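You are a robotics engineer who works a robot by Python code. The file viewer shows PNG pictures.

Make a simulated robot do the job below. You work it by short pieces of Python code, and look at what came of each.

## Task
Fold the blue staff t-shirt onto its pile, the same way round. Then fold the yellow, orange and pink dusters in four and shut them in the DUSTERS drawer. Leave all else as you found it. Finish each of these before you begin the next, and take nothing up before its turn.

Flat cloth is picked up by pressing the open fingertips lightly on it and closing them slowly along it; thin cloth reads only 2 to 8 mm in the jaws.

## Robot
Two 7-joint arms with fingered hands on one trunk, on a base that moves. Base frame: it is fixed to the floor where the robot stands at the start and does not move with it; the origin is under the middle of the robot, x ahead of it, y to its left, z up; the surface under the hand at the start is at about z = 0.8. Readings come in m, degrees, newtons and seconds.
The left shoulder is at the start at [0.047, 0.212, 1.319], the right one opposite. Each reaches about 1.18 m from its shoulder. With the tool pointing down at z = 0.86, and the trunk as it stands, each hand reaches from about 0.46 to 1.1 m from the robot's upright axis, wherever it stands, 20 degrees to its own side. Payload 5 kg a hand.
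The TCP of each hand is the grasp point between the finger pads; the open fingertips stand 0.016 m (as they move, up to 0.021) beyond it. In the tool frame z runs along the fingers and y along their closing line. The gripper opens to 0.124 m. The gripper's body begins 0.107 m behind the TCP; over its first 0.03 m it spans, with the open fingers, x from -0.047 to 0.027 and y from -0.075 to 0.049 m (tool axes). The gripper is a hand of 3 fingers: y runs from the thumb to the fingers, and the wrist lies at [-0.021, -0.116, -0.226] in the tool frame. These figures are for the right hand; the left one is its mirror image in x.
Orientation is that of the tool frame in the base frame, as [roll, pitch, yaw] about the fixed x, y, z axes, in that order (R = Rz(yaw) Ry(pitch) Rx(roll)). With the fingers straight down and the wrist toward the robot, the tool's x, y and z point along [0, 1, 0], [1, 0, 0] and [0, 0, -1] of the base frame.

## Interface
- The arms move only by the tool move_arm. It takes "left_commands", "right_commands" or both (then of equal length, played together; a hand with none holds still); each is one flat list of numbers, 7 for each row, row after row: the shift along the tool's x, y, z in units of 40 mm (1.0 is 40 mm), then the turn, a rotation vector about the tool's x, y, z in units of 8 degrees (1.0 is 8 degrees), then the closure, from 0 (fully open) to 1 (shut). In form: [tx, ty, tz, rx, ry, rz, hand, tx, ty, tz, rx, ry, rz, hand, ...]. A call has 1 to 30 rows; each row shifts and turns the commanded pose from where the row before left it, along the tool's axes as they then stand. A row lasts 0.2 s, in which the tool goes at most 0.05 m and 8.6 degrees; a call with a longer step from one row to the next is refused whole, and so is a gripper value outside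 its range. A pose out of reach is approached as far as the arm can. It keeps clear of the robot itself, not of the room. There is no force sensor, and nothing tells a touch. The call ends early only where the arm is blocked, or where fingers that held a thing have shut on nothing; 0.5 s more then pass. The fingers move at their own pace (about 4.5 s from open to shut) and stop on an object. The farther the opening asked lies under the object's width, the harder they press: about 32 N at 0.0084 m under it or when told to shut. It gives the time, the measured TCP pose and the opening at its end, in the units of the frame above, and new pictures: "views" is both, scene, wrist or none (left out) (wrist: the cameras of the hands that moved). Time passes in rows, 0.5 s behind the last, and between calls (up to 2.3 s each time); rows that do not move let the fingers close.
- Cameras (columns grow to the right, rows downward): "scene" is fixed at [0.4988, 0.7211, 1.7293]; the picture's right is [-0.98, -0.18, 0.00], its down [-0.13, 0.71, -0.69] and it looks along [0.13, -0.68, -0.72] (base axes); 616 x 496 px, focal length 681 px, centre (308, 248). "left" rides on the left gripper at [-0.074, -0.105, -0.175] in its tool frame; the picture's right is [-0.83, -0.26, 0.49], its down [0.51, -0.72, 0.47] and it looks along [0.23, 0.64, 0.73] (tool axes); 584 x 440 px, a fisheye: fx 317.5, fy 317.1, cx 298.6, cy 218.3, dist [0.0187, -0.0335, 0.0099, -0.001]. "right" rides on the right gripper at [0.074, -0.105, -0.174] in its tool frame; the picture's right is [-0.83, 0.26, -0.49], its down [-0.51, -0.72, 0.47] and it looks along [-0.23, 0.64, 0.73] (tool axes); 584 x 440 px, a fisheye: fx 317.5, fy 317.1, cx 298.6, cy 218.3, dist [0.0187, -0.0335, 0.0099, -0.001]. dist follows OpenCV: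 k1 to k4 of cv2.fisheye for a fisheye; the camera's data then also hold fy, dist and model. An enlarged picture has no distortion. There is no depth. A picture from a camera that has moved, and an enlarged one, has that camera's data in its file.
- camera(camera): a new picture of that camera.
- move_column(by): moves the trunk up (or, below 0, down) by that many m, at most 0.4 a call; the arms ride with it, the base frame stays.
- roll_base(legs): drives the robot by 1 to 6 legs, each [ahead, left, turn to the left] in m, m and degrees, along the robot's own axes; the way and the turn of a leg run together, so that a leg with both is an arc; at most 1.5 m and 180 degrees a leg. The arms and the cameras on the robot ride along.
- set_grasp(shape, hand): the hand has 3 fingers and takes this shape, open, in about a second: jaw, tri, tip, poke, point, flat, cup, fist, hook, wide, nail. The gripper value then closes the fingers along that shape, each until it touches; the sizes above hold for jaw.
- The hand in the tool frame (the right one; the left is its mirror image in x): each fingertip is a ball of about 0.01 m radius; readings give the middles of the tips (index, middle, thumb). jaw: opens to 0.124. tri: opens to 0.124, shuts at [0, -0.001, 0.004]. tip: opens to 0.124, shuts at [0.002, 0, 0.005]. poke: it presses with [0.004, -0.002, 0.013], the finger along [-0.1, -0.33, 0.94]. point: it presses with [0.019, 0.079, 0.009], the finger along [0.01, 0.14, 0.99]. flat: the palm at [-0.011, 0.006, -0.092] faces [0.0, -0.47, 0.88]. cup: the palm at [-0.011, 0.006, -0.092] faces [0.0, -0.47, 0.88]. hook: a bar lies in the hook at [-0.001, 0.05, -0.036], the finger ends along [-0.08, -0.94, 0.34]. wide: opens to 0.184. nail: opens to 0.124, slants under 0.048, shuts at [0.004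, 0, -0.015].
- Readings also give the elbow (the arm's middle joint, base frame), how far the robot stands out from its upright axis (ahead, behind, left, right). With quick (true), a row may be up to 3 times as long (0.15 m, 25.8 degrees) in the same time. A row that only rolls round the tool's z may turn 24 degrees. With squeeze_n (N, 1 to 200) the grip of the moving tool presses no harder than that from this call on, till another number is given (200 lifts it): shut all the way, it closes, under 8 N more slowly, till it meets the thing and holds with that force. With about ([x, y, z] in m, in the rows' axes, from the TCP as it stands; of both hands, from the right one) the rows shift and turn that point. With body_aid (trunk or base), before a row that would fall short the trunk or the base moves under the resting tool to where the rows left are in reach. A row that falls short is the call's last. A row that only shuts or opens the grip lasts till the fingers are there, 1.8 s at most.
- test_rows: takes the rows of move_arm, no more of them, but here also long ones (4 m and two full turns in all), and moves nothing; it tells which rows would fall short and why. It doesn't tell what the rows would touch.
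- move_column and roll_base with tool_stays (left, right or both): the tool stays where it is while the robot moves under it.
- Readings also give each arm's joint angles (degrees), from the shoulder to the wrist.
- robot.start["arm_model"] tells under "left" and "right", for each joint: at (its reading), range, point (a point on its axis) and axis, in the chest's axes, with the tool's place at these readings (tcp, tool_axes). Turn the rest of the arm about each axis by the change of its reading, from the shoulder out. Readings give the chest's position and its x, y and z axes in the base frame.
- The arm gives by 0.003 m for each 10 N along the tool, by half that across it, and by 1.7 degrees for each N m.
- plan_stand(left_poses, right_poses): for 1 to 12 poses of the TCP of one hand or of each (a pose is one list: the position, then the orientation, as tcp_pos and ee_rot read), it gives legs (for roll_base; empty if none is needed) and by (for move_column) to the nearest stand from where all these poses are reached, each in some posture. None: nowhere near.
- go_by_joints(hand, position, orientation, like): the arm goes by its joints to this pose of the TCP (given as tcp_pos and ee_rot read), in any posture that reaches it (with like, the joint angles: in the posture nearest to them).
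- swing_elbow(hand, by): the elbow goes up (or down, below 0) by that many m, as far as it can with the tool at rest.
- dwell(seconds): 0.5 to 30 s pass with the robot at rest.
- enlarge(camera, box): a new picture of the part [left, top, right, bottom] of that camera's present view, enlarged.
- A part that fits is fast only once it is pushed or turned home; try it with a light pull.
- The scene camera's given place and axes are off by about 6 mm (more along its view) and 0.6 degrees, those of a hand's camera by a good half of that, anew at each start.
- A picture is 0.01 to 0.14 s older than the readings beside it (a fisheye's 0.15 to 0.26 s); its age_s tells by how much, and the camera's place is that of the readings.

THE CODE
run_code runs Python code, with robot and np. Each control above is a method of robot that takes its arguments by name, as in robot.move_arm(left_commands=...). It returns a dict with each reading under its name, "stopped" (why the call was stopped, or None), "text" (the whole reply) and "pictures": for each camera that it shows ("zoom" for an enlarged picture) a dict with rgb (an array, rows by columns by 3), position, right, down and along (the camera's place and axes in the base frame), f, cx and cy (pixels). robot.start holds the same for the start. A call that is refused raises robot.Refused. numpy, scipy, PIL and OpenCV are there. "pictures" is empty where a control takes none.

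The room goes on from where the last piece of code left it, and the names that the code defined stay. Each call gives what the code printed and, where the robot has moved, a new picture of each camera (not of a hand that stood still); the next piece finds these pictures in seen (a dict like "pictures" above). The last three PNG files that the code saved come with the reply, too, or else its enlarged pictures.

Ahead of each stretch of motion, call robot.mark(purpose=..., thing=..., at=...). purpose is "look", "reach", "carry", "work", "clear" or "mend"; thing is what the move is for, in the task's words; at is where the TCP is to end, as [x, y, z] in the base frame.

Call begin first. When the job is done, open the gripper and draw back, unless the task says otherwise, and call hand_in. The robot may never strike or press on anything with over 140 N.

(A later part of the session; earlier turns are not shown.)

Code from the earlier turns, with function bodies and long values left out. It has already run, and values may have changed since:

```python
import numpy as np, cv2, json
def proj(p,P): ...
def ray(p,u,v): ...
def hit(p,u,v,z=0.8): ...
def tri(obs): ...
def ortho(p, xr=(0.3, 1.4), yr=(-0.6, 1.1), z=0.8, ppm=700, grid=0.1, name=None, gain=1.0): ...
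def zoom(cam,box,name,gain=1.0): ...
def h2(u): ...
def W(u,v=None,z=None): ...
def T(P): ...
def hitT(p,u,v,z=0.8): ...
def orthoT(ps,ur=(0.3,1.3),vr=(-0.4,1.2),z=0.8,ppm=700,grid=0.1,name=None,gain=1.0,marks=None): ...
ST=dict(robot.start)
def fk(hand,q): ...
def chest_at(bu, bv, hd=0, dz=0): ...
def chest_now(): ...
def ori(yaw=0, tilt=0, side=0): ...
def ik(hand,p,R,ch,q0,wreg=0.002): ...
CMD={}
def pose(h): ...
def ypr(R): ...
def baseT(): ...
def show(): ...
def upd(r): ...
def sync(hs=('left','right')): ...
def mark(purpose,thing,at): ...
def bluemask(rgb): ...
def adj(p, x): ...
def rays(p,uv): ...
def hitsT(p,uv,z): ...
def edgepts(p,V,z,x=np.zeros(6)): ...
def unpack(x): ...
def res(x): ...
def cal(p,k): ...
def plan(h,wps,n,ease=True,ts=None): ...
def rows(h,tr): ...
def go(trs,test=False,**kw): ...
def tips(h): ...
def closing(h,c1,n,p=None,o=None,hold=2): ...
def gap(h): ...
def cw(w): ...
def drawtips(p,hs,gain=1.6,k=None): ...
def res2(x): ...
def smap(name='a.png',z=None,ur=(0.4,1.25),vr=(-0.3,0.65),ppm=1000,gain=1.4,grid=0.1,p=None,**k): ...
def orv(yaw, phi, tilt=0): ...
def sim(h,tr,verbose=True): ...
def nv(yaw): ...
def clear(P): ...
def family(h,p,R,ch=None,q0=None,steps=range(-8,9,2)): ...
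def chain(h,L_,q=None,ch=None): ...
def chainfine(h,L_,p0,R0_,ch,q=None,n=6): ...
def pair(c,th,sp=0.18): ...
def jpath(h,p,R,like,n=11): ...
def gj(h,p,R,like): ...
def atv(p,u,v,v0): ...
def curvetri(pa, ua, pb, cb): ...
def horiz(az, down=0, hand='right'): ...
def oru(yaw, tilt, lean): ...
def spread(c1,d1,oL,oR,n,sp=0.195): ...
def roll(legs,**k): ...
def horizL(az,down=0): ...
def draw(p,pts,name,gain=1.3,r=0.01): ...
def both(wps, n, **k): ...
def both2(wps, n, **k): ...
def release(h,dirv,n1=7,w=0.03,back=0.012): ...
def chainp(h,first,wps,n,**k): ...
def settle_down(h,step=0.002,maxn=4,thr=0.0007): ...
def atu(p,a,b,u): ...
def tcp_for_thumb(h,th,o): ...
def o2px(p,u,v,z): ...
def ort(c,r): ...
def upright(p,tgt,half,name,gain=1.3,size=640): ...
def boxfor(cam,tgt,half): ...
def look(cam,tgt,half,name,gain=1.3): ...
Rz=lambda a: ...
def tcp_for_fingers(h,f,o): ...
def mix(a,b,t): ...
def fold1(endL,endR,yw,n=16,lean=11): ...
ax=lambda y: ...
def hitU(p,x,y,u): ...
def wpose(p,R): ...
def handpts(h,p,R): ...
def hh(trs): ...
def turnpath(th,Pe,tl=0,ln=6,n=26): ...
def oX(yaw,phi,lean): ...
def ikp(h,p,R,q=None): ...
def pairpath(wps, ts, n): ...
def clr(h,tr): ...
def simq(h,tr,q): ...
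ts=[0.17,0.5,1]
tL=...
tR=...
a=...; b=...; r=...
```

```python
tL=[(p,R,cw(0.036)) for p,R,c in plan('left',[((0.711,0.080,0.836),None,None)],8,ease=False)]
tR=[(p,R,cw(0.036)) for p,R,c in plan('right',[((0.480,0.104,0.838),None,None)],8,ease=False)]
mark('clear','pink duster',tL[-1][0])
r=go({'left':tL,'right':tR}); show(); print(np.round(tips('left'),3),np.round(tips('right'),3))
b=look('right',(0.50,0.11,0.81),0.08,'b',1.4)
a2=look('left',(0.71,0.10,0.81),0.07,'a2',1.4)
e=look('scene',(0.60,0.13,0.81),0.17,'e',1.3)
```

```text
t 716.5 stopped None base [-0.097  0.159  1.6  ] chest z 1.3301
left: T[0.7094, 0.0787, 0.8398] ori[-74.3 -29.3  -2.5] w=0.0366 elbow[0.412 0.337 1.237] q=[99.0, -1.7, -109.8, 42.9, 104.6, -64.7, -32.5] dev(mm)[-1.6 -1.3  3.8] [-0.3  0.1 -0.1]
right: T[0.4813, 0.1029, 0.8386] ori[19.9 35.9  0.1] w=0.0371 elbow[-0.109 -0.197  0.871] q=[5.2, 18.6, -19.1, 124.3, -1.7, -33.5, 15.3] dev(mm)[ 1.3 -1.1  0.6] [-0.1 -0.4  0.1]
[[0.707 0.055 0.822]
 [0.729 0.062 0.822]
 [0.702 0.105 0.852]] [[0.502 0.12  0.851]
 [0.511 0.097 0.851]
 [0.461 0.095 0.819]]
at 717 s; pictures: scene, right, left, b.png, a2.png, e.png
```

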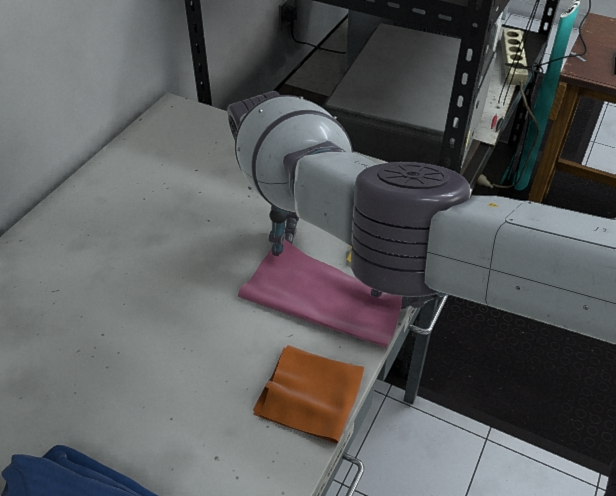

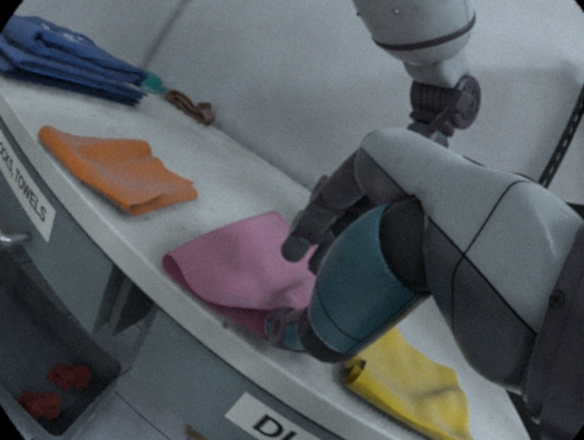

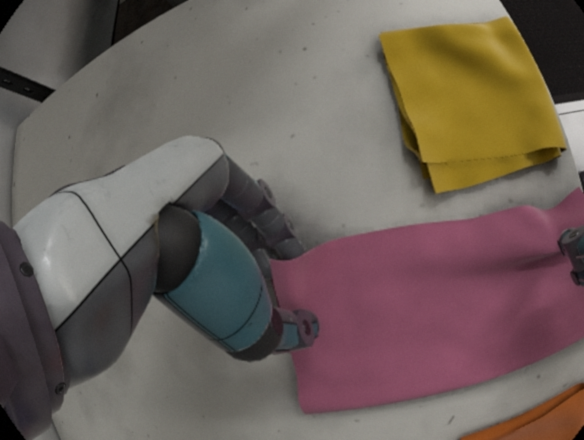

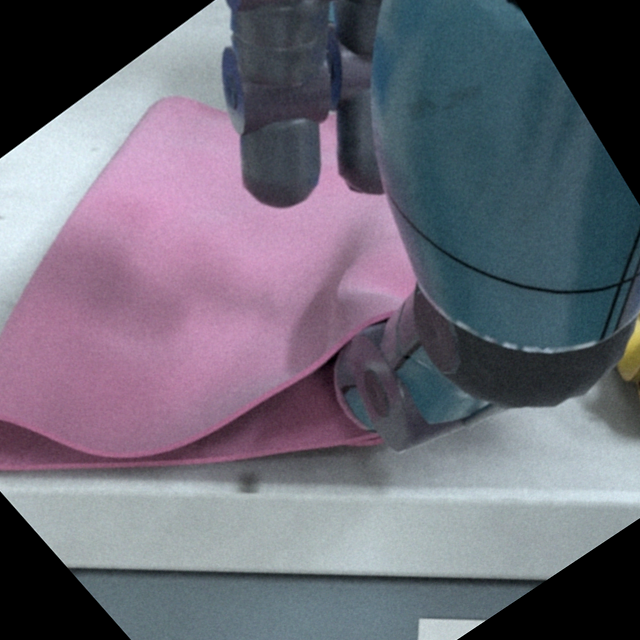

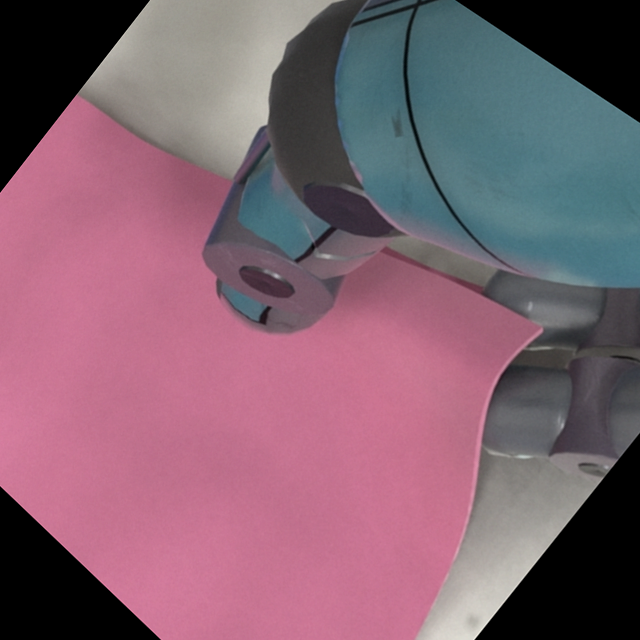

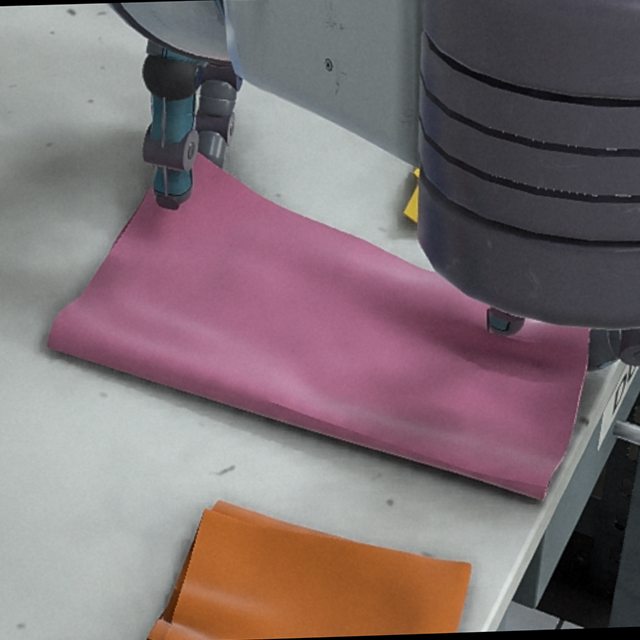

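```python
tL=plan('left',[((0.719,0.052,0.840),None,None)],5,ease=False)
tL=chainp('left',tL,[((0.715,0.05,0.885),oX(-60,-6,16),0.0),((0.66,0.11,0.905),oX(-25,0,4),0.0),((0.61,0.14,0.885),ori(0,0),0.0)],20,ts=[0.3,0.65,1])
oWr=ori(3,68)
tR=plan('right',[((0.452,0.092,0.839),None,None)],5,ease=False)
tR=chainp('right',tR,[((0.41,0.10,0.845),ori(14,45),cw(0.05)),((0.395,0.135,0.815),oWr,cw(0.05))],14)
r=go({'left':tL,'right':tR},test=True); print(clr('right',tR)[0].min(),hh({'left':tL,'right':tR}).min())
if 'short' not in r['text']:
    mark('clear','pink duster',tL[-1][0])
    r=go({'left':tL,'right':tR}); show()
    e=look('scene',(0.60,0.13,0.81),0.17,'e',1.3)
    pl=cal(robot.camera(camera='left')['pictures']['left'],'left')
    orthoT([pl],(0.42,0.78),(0.02,0.28),0.802,1800,0.02,'o.png',1.5)
    orthoT([e],(0.42,0.78),(0.02,0.28),0.802,1800,0.02,'o2.png',1.3)
```

```text
left ik worst 0.0002 end q [ 109.   23. -118.  103.   43.  -62.  100.] elbow [0.39  0.539 1.317] wrist [0.494 0.161 1.111] clear: table 0.289 side table 0.473 rack 0.356 max v 0.539
right ik worst 0.0001 end q [-16. -17.  -5. 110. -23.  28.   5.] elbow [-0.278  0.086  0.928] wrist [0.144 0.1   0.792] clear: table 0.23 side table 0.48 rack 0.376 max v 0.1
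left max step 0.02 6.7
right max step 0.011 3.3
every row is in reach
left fingertips at the last pose, as now bent (base frame): [[0.649, -0.049, 0.883], [0.654, -0.027, 0.883], [0.596, -0.026, 0.885]]
right fingertips at the last pose, as now bent (base frame): [[0.434, 0.024, 0.839], [0.429, 0.002, 0.84], [0.41, 0.021, 0.787]]
0.38 0.161
t 723.0 stopped None base [-0.097  0.159  1.6  ] chest z 1.3308
left: T[0.6092, 0.1396, 0.8878] ori[ 0.   0.1 -0.1] w=0.118 elbow[0.358 0.574 1.201] q=[92.1, 27.6, -96.7, 103.5, 35.2, -73.7, 85.2] dev(mm)[-0.8 -0.4  2.8] [-0.1 -0.1  0. ]
right: T[0.3964, 0.1335, 0.8157] ori[ 3.7 68.2 -0.3] w=0.0488 elbow[-0.168 -0.201  0.885] q=[-1.7, 20.2, -38.1, 110.3, -116.9, -46.0, 116.7] dev(mm)[ 1.4 -1.5  0.7] [-0.1 -0.2  0.4]
at 725 s; pictures: scene, right, left, e.png, o.png, o2.png
```

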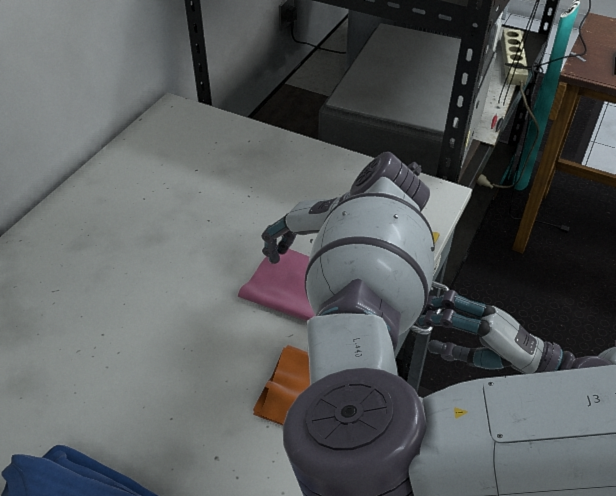

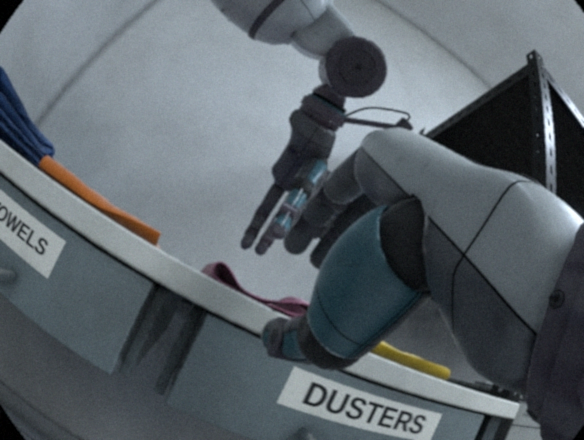

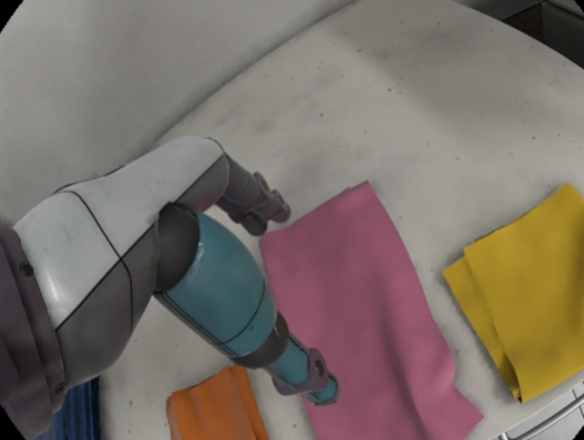

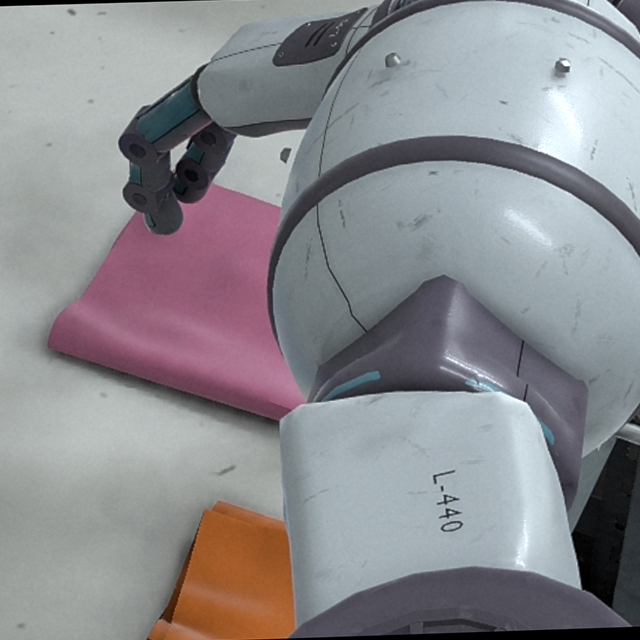

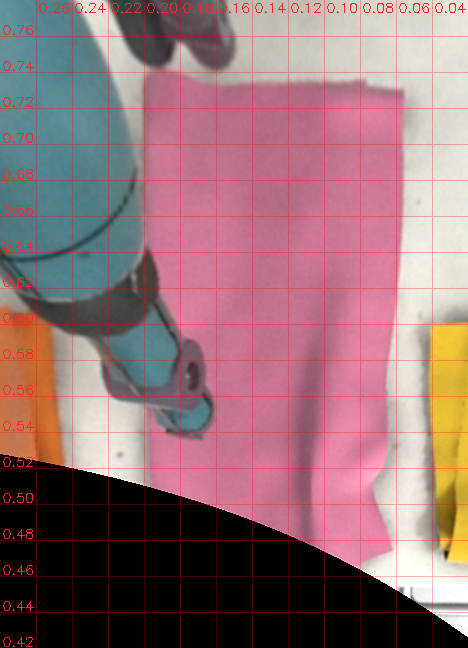

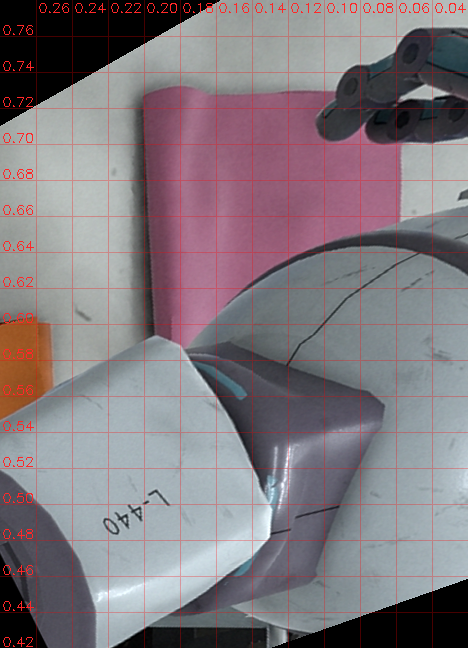

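```python
b=look('right',(0.46,0.13,0.805),0.09,'b',1.6)
a=look('left',(0.50,0.10,0.805),0.07,'a',1.5)
for xy in [(300,300)]: pass
print(ST['left_fingertips'])
```

```text
[[-0.0089, 0.0691, 0.0054], [0.0161, 0.0706, 0.0048], [0.0002, -0.0721, 0.0016]]
at 728 s; pictures: b.png, a.png
```

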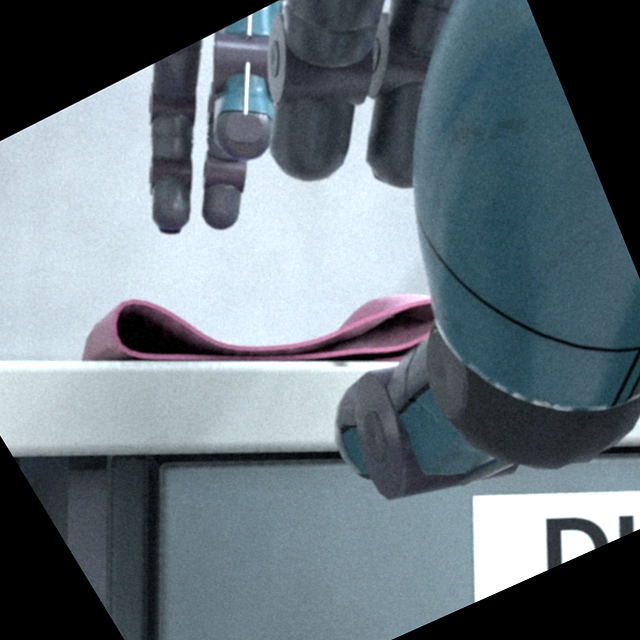

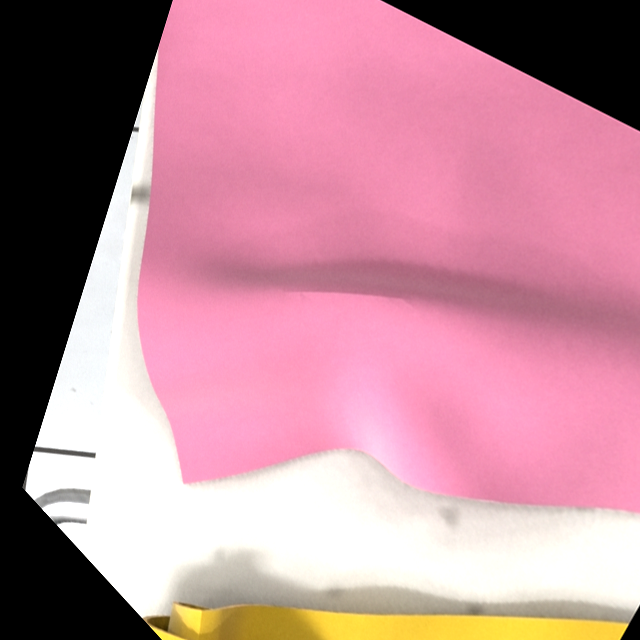

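```python
oF=ori(0,1.3)
tL=plan('left',[((0.602,0.134,0.835),oF,None),((0.602,0.134,0.8095),oF,None)],9,ts=[0.55,1])
mark('reach','pink duster',tL[-1][0])
r=go({'left':tL}); show(); print(np.round(tips('left'),4))
```

```text
t 730.2 stopped None base [-0.097  0.159  1.6  ] chest z 1.3306
left: T[0.6016, 0.1335, 0.8147] ori[ 0.   1.3 -0.3] w=0.118 elbow[0.35  0.56  1.161] q=[87.2, 25.9, -99.6, 99.8, 28.0, -70.2, 88.9] dev(mm)[-0.4 -0.5  5.2] [-0.3 -0.   0. ]
right: T[0.3961, 0.1337, 0.8159] ori[ 3.7 68.2 -0.3] w=0.0488 elbow[-0.168 -0.201  0.885] q=[-1.7, 20.2, -38.1, 110.3, -116.9, -46.0, 116.6] dev(mm)[ 1.1 -1.3  0.9] [-0.1 -0.2  0.4]
[[0.671 0.125 0.811]
 [0.672 0.15  0.811]
 [0.53  0.134 0.811]]
at 730 s; pictures: scene, left
```

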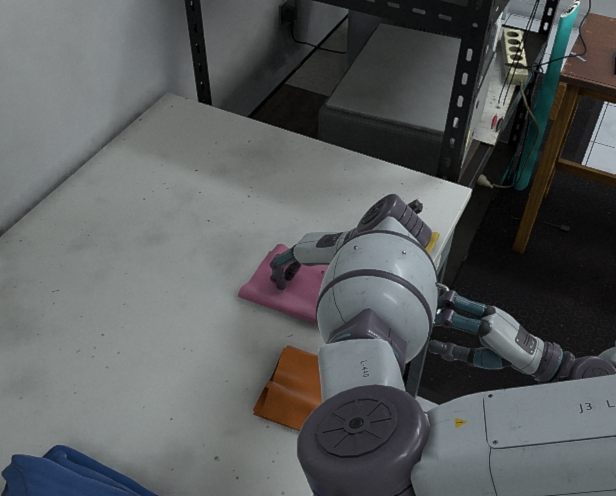

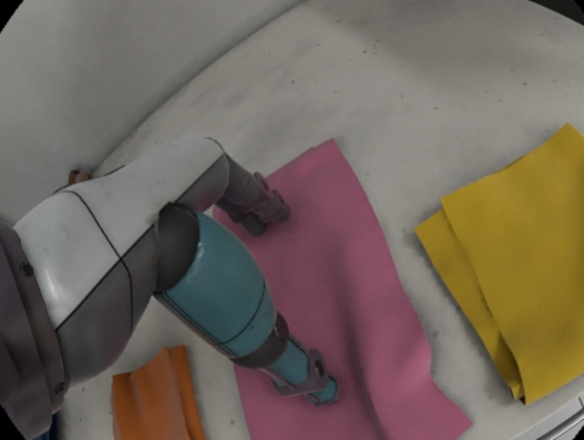

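```python
vc=0.133
tL=plan('left',[((0.572,0.135,0.8095),oF,None)],7)
p2=tcp_for_thumb('right',[0.402,vc,0.763],oWr); p3=tcp_for_thumb('right',[0.430,vc,0.762],oWr)
tR=plan('right',[(p2,oWr,None),(p3,oWr,None)],11,ts=[0.55,1])
mark('work','pink duster',tL[-1][0])
r=go({'left':tL,'right':tR},test=True)
if 'short' not in r['text']:
    r=go({'left':tL,'right':tR}); show(); print(np.round(tips('right'),4))
    b=look('right',(0.44,0.13,0.795),0.085,'b',1.6)
    a=look('left',(0.47,0.12,0.80),0.09,'a',1.3)
    e=look('scene',(0.44,0.13,0.8),0.1,'e',1.3)
```

```text
left ik worst 0.0 end q [  86.   27. -100.  104.   26.  -73.   91.] elbow [0.344 0.568 1.155] wrist [0.451 0.156 1.032] clear: table 0.232 side table 0.344 rack 0.461 max v 0.568
right ik worst 0.0 end q [   3.   19.  -37.  105. -116.  -45.  119.] elbow [-0.134 -0.187  0.872] wrist [0.19  0.099 0.774] clear: table 0.25 side table 0.48 rack 0.498 max v 0.1
left max step 0.005 0.0
right max step 0.006 0.0
every row is in reach
left fingertips at the last pose, as now bent (base frame): [[0.65, -0.056, 0.809], [0.66, -0.033, 0.809], [0.517, -0.008, 0.809]]
right fingertips at the last pose, as now bent (base frame): [[0.481, 0.011, 0.828], [0.475, -0.012, 0.827], [0.451, 0.008, 0.762]]
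t 733.9 stopped None base [-0.097  0.159  1.6  ] chest z 1.33
left: T[0.5719, 0.1339, 0.8149] ori[ 0.   1.2 -0.3] w=0.1123 elbow[0.345 0.569 1.157] q=[86.8, 27.0, -100.2, 104.1, 26.6, -72.7, 91.0] dev(mm)[-0.1 -1.1  5.4] [-0.3  0.1 -0. ]
right: T[0.4423, 0.1331, 0.7965] ori[ 3.6 68.2 -0.3] w=0.0488 elbow[-0.132 -0.189  0.872] q=[3.1, 18.7, -37.2, 104.9, -116.4, -44.7, 119.1] dev(mm)[ 1.5 -0.7  0. ] [-0.1 -0.2  0.3]
[[0.46  0.143 0.828]
 [0.46  0.118 0.827]
 [0.432 0.132 0.762]]
at 737 s; pictures: scene, right, left, b.png, a.png, e.png
```

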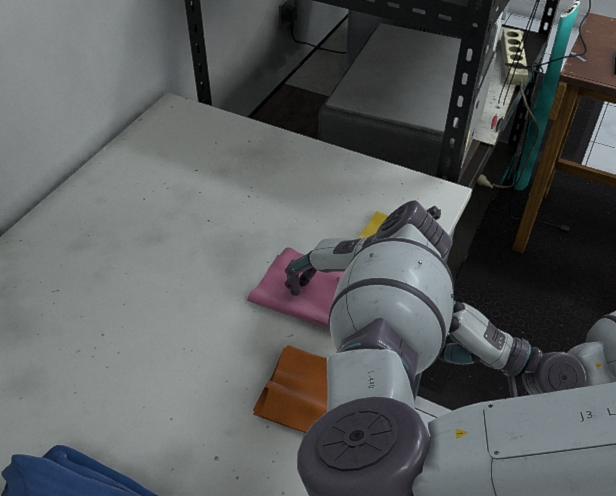

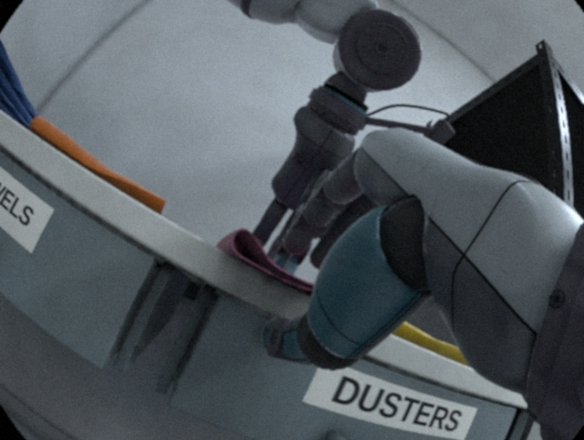

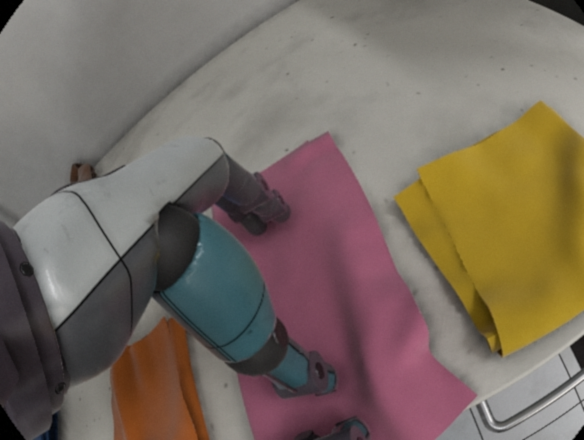

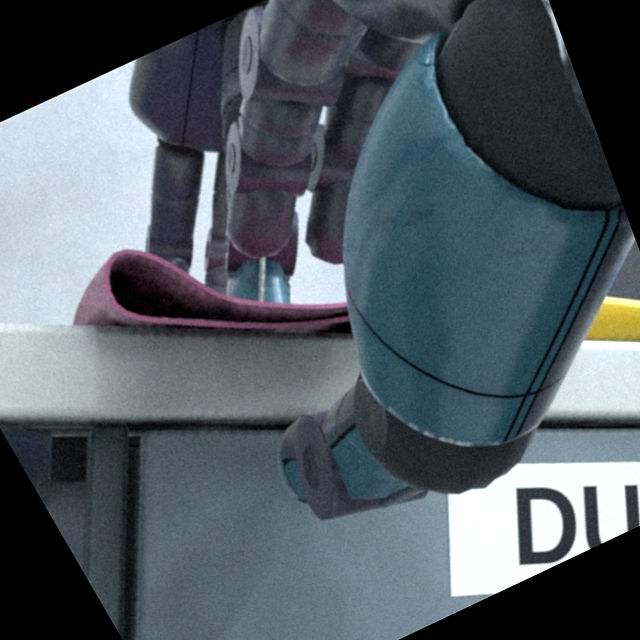

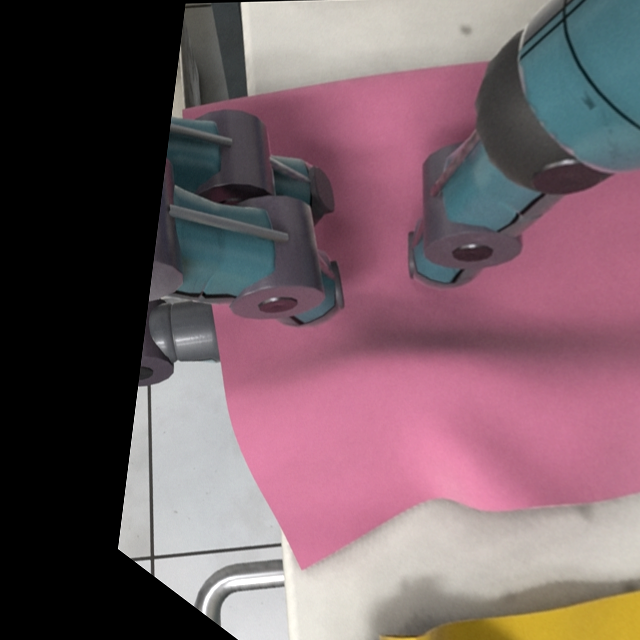

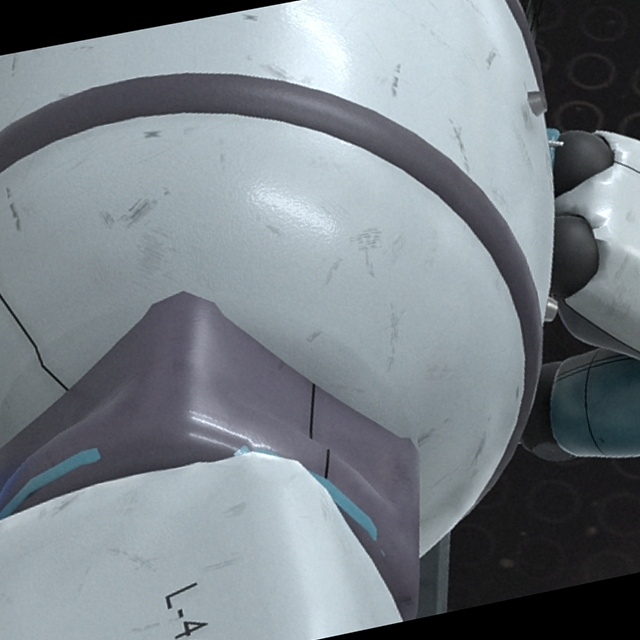

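```python
p4=np.array([0.430,vc,0.7905])-oWr@np.array([0,-0.0215,0.0035])
tR=[(p,R,cw(0.022)) for p,R,c in plan('right',[(p4,oWr,None)],6,ease=False)]
tL=[tuple(CMD['left'])]*6+plan('left',[((0.554,0.135,0.8098),oF,None)],5)
r=go({'left':tL,'right':tR}); show(); print(np.round(tips('right'),4),np.round(tips('left'),4))
b=look('right',(0.43,0.13,0.80),0.075,'b',1.6)
a=look('left',(0.46,0.12,0.80),0.09,'a',1.3)
```

```text
t 741.2 stopped None base [-0.097  0.159  1.6  ] chest z 1.33
left: T[0.5539, 0.134, 0.8146] ori[ 0.   1.1 -0.3] w=0.111 elbow[0.341 0.574 1.152] q=[86.0, 27.7, -100.2, 106.5, 25.5, -74.4, 92.0] dev(mm)[-0.1 -1.   4.8] [-0.3  0.2 -0. ]
right: T[0.4361, 0.1331, 0.8121] ori[ 3.7 68.2 -0.3] w=0.0218 elbow[-0.141 -0.19   0.874] q=[2.0, 18.9, -36.7, 107.6, -115.4, -43.7, 117.0] dev(mm)[ 1.3 -0.2  0.4] [-0.1 -0.2  0.4]
[[0.447 0.142 0.829]
 [0.449 0.119 0.829]
 [0.432 0.132 0.791]] [[0.623 0.125 0.811]
 [0.626 0.15  0.811]
 [0.487 0.133 0.811]]
at 743 s; pictures: scene, right, left, b.png, a.png
```

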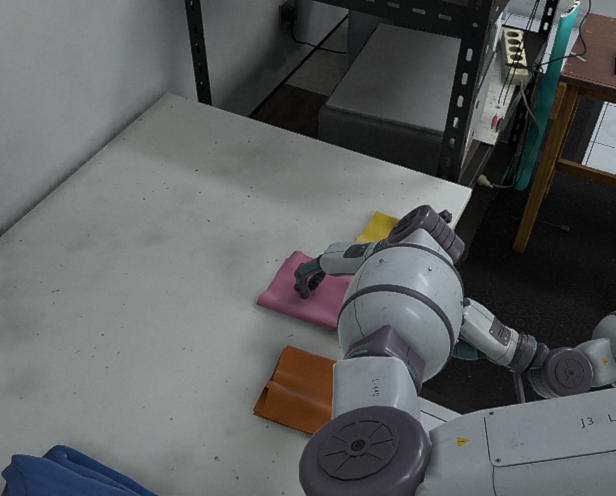

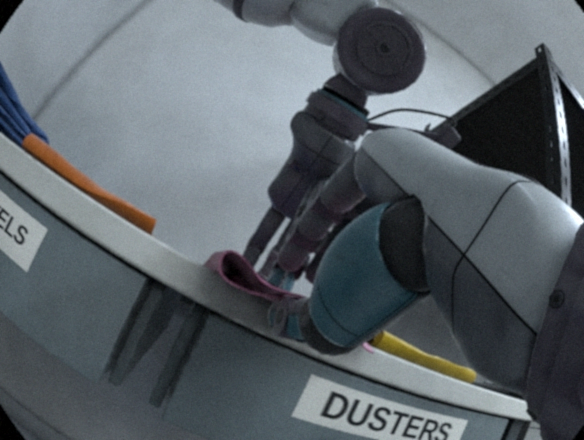

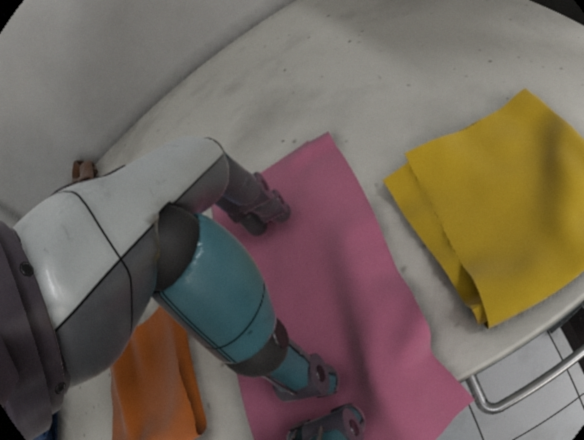

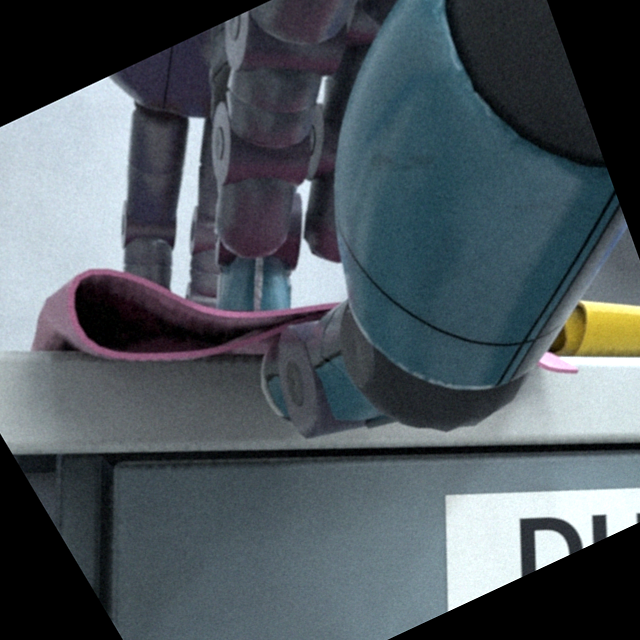

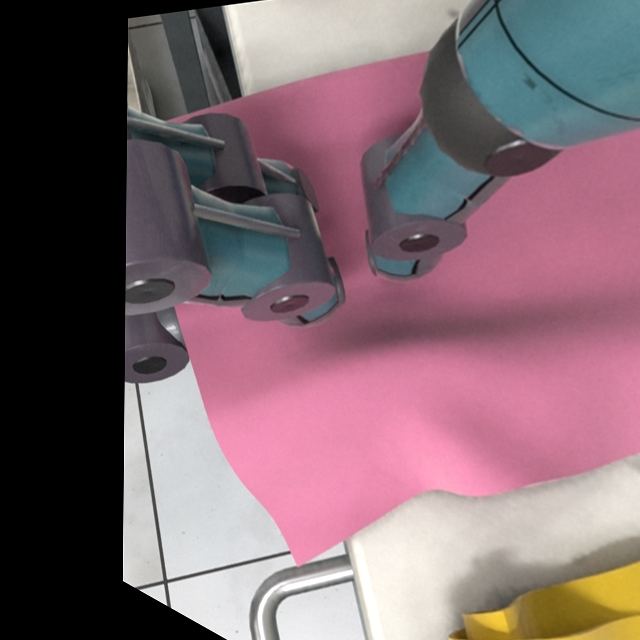

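```python
Pp=np.array([0.4305,vc,0.807])
mark('work','pink duster',Pp)
r=go({'right':closing('right',1.0,5,p=Pp,hold=3)}); print(gap('right'),np.round(tips('right'),4))
b=look('right',(0.43,0.13,0.80),0.075,'b',1.6)
tL=plan('left',[((0.562,0.14,0.85),ori(0,1),None),((0.53,0.29,0.895),ori(-2,6),None),((0.41,0.34,0.89),ori(-8,12),None)],16)
tR=[tuple(CMD['right'])]*7+plan('right',[((0.424,vc,0.87),ori(2,48),None),((0.418,vc,0.935),ori(2,22),None)],14)
r=go({'left':tL,'right':tR},test=True); print(hh({'left':tL,'right':tR}))
```

```text
[0.018 0.02 ] [[0.437 0.142 0.809]
 [0.439 0.123 0.808]
 [0.43  0.134 0.795]]
left ik worst 0.0002 end q [  85.   64. -105.  139.    4.  -66.   89.] elbow [0.146 0.792 1.219] wrist [0.254 0.383 1.087] clear: table 0.247 side table 0.333 rack 0.464 max v 0.792
right ik worst 0.0001 end q [ 11.   8. -30. 140. -24. -77.  26.] elbow [-0.072 -0.102  0.847] wrist [0.227 0.105 1.101] clear: table 0.261 side table 0.481 rack 0.484 max v 0.105
left max step 0.033 1.6
right max step 0.012 4.2
every row is in reach
left fingertips at the last pose, as now bent (base frame): [[0.546, 0.178, 0.902], [0.558, 0.2, 0.903], [0.426, 0.239, 0.876]]
right fingertips at the last pose, as now bent (base frame): [[0.447, 0.02, 0.932], [0.441, 0.0, 0.931], [0.43, 0.015, 0.927]]
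[0.057 0.069 0.076 0.08  0.086 0.096 0.111 0.123 0.132 0.133 0.13  0.117 0.108 0.104 0.082 0.06  0.048 0.04  0.037 0.036 0.037]
at 747 s; pictures: scene, right, b.png
```

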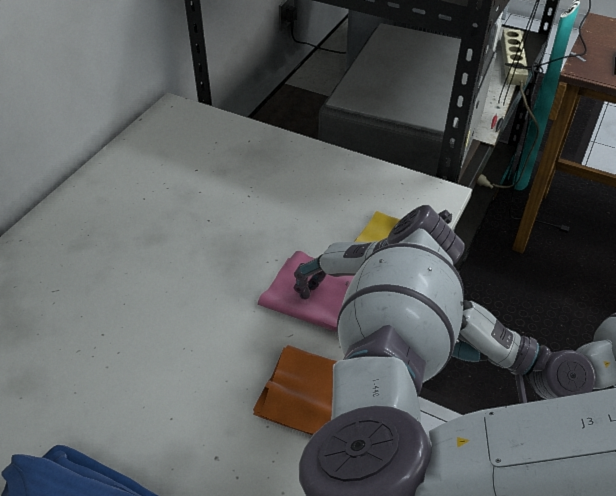

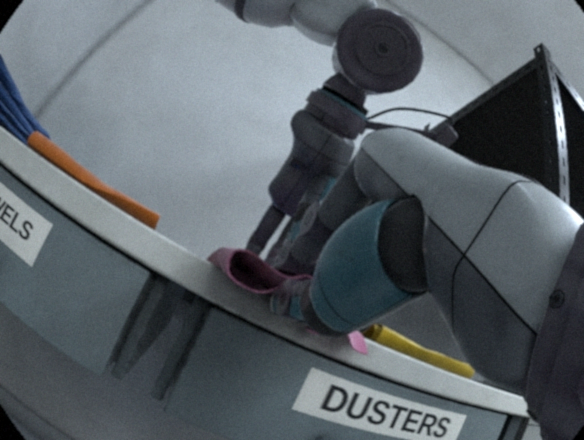

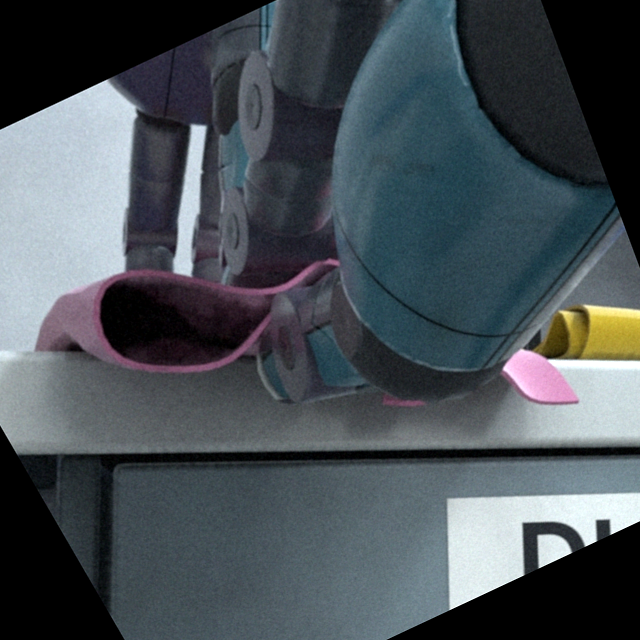

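```python
tL=plan('left',[((0.562,0.14,0.85),ori(0,1),None),((0.53,0.30,0.895),ori(-2,6),None),((0.42,0.36,0.89),ori(-8,12),None)],16)
mark('work','pink duster',tR[-1][0])
r=go({'left':tL,'right':tR}); show(); print(gap('right'))
e=look('scene',(0.52,0.13,0.84),0.17,'e',1.3)
a=look('left',(0.48,0.13,0.85),0.14,'a',1.4)
pl=cal(robot.camera(camera='left')['pictures']['left'],'left'); pr=cal(robot.camera(camera='right')['pictures']['right'],'right')
orthoT([pr],(0.42,0.70),(0.02,0.28),0.802,1800,0.02,'o.png',1.5);
```

```text
t 752.4 stopped None base [-0.097  0.159  1.6  ] chest z 1.3292
left: T[0.4195, 0.3601, 0.8925] ori[-7.9 11.9 -0.1] w=0.121 elbow[0.13  0.802 1.229] q=[85.5, 66.5, -104.7, 137.8, 5.0, -62.8, 87.8] dev(mm)[-0.5  0.1  2.5] [-0.1  0.1  0.1]
right: T[0.4185, 0.1327, 0.9354] ori[ 2.6 22.2 -0.4] w=0.0 elbow[-0.047 -0.138  0.851] q=[14.0, 12.6, -32.8, 139.8, -23.9, -79.2, 30.4] dev(mm)[ 0.5 -0.3  0.4] [-0.4 -0.2  0.4]
[0.018 0.02 ]
at 753 s; pictures: scene, right, left, e.png, a.png, o.png
```

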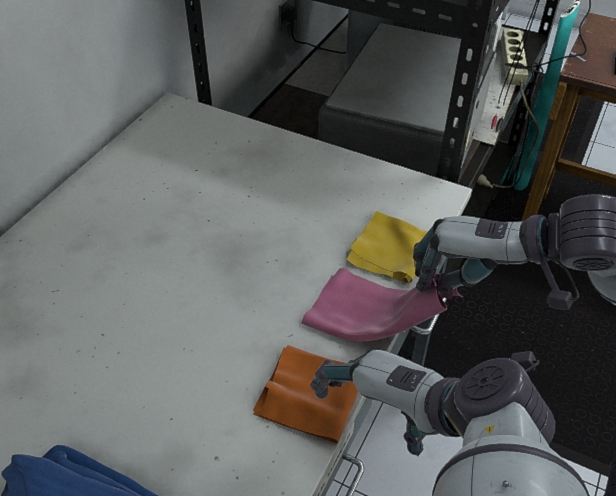

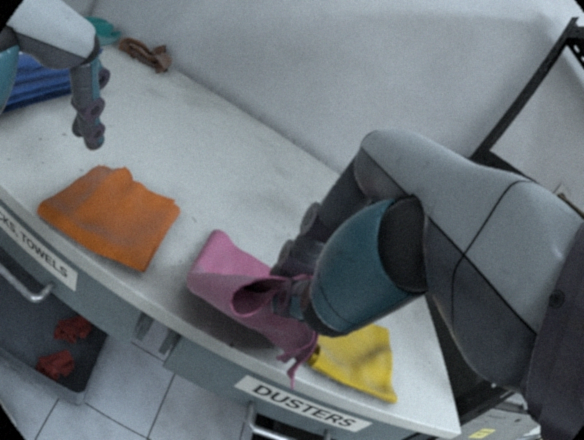

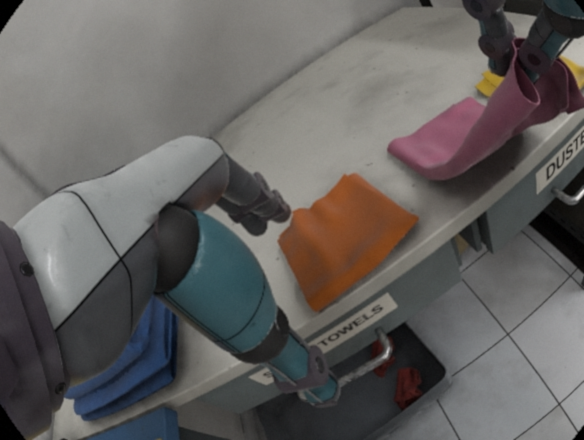

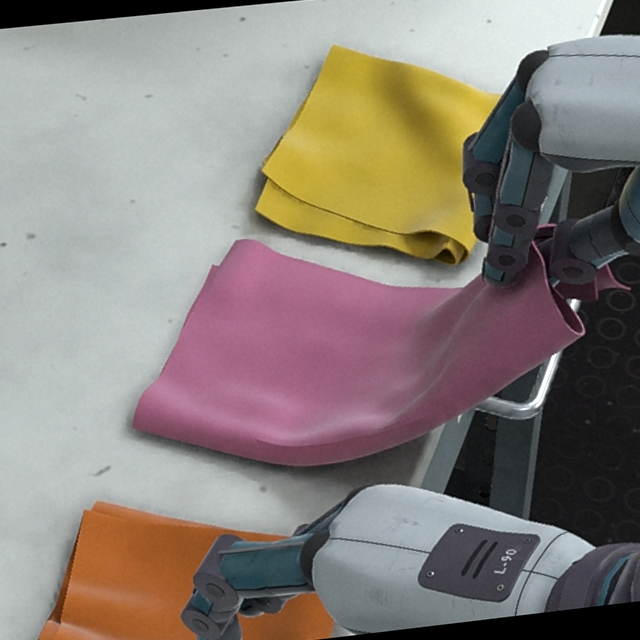

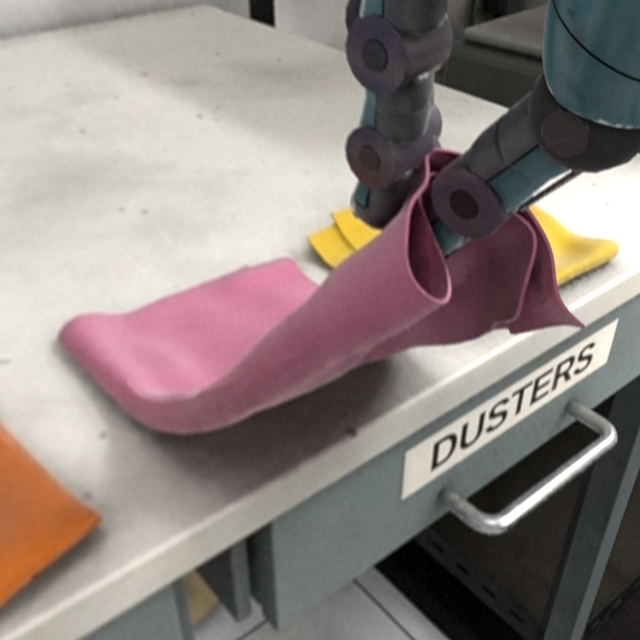

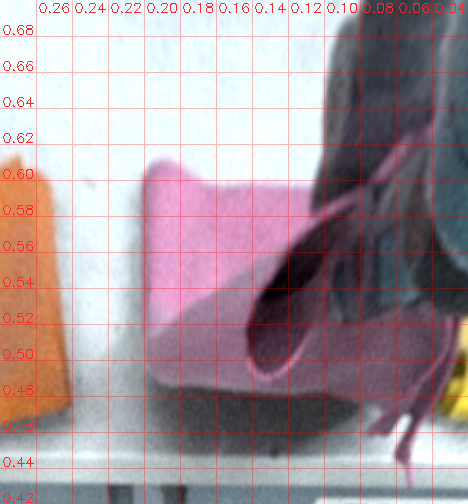

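```python
tR=plan('right',[((0.485,vc,0.932),ori(1,-16),None),((0.543,vc,0.892),ori(0,-46),None),((0.572,vc,0.847),ori(0,-60),None)],20)
oP=ori(-4,12)
Ph=tcp_for_fingers('left',[0.478,0.137,0.863],oP)
tL=[tuple(CMD['left'])]*14+plan('left',[((Ph[0]-0.008,0.24,0.875),ori(-6,12),None),(Ph,oP,None)],12)
r=go({'left':tL,'right':tR},test=True); c_,out=clr('right',tR); print(c_,hh({'left':tL,'right':tR}).min())
if 'short' not in r['text'] and c_.min()>0.14:
    mark('work','pink duster',tR[-1][0])
    r=go({'left':tL,'right':tR}); show(); print(gap('right'))
    b=look('right',(0.53,0.133,0.82),0.13,'b',1.4)
    a=look('left',(0.53,0.133,0.82),0.13,'a',1.4)
    e=look('scene',(0.53,0.133,0.82),0.13,'e',1.3)
```

```text
left ik worst 0.0002 end q [  78.   33. -102.  130.    3.  -91.   97.] elbow [0.294 0.612 1.104] wrist [0.25  0.174 1.05 ] clear: table 0.314 side table 0.298 rack 0.534 max v 0.801
right ik worst 0.0789 end q [  71.  -20.   31.   41.  -37. -112.   -3.] elbow [0.333 0.105 1.072] wrist [0.772 0.115 1.019] clear: table 0.21 side table 0.471 rack 0.408 max v 0.119
left max step 0.024 0.5
right max step 0.013 5.3
every row is in reach
left fingertips at the last pose, as now bent (base frame): [[0.492, -0.008, 0.866], [0.502, 0.015, 0.866], [0.364, 0.048, 0.839]]
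right fingertips at the last pose, as now bent (base frame): [[0.588, -0.021, 0.841], [0.582, -0.039, 0.843], [0.579, -0.027, 0.857]]
[0.47 0.47 0.46 0.45 0.44 0.43 0.42 0.41 0.42 0.42 0.42 0.42 0.42 0.42 0.42 0.42 0.42 0.42 0.42 0.41] 0.058
t 758.1 stopped None base [-0.097  0.159  1.6  ] chest z 1.3297
left: T[0.4073, 0.1413, 0.8555] ori[-4.3 11.9 -0.1] w=0.121 elbow[0.294 0.613 1.107] q=[78.1, 32.9, -102.2, 130.1, 3.6, -91.1, 96.7] dev(mm)[-1.  -0.5  2.4] [-0.1  0.1 -0.3]
right: T[0.5733, 0.1325, 0.8482] ori[ -0.4 -59.8  -0.8] w=0.0 elbow[ 0.357 -0.154  1.083] q=[74.9, 17.5, -62.0, 64.6, 69.7, -107.4, 43.0] dev(mm)[ 1.3 -0.5  1.2] [-0.4 -0.2  0.3]
[0.017 0.019]
at 758 s; pictures: scene, right, left, b.png, a.png, e.png
```

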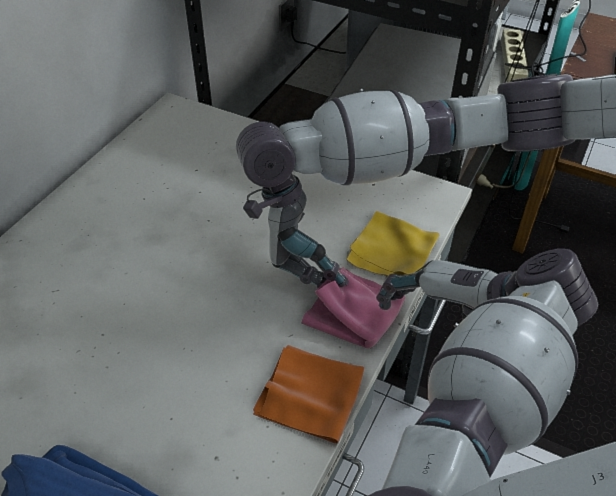

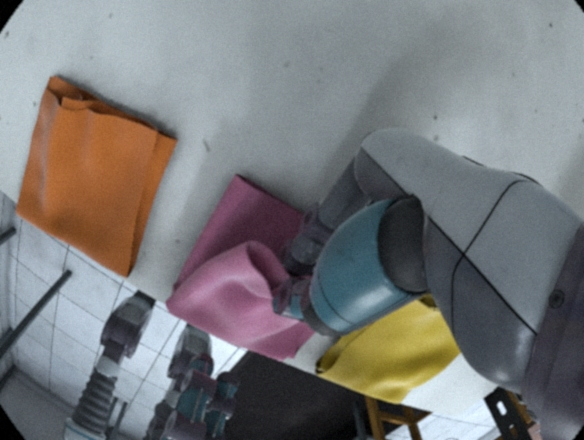

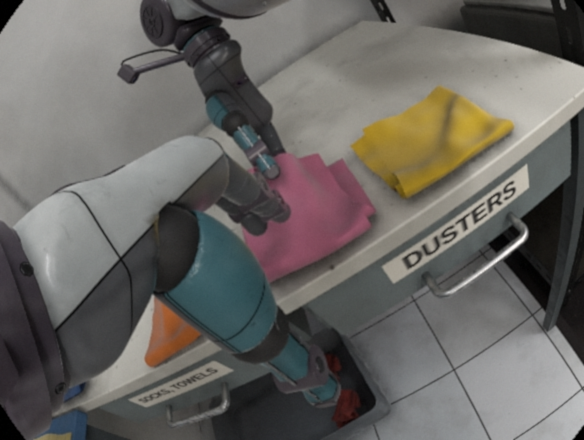

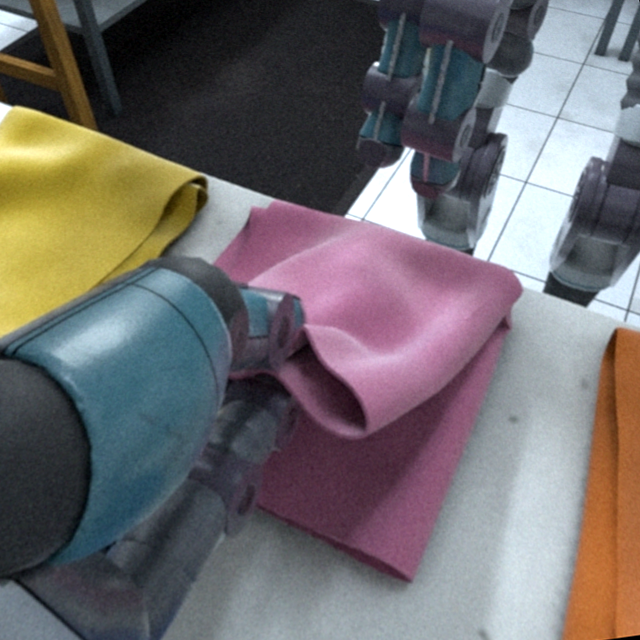

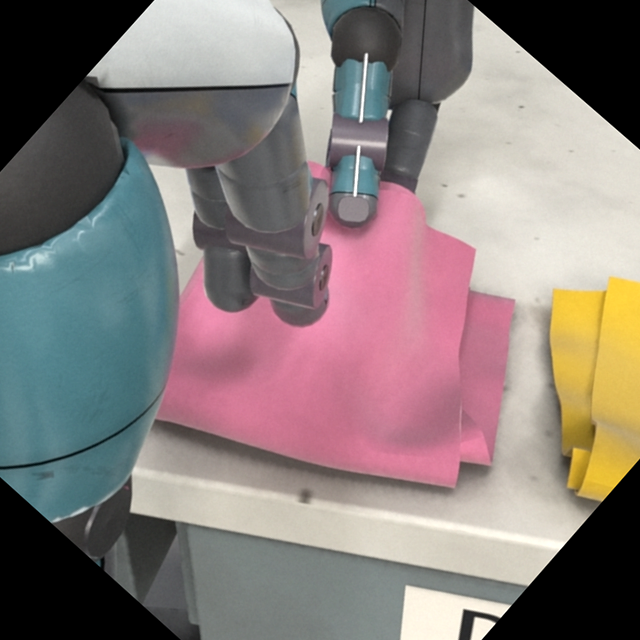

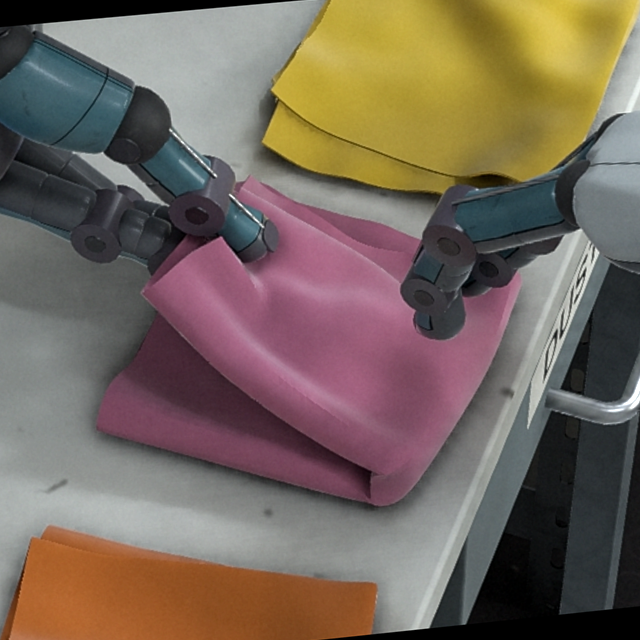

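```python
tR=plan('right',[((0.576,vc+0.001,0.832),ori(0,-60),None)],7)
Pq=tcp_for_fingers('left',[0.493,0.137,0.8085],oP)
tL=plan('left',[(Pq+[-0.002,0,0.02],oP,None),(Pq,oP,None)],9,ts=[0.5,1])
mark('work','pink duster',Pq)
r=go({'left':tL,'right':tR}); show(); print(np.round(tips('left'),4))
a=look('left',(0.53,0.133,0.82),0.11,'a',1.4)
e=look('scene',(0.53,0.133,0.82),0.12,'e',1.3)
```

```text
t 760.4 stopped None base [-0.097  0.159  1.6  ] chest z 1.3294
left: T[0.4228, 0.1414, 0.8015] ori[-4.3 12.  -0.2] w=0.121 elbow[0.285 0.608 1.088] q=[75.5, 32.4, -104.1, 123.7, -0.2, -85.7, 98.0] dev(mm)[-0.6 -0.5  2.9] [-0.2  0.  -0.3]
right: T[0.5773, 0.1337, 0.8335] ori[ -0.4 -59.7  -0.8] w=0.0 elbow[ 0.363 -0.152  1.092] q=[76.6, 17.5, -66.3, 62.3, 72.5, -104.1, 42.4] dev(mm)[ 1.3 -0.3  1.5] [-0.4 -0.3  0.3]
[[0.49  0.127 0.812]
 [0.495 0.152 0.811]
 [0.352 0.147 0.785]]
at 760 s; pictures: scene, right, left, a.png, e.png
```

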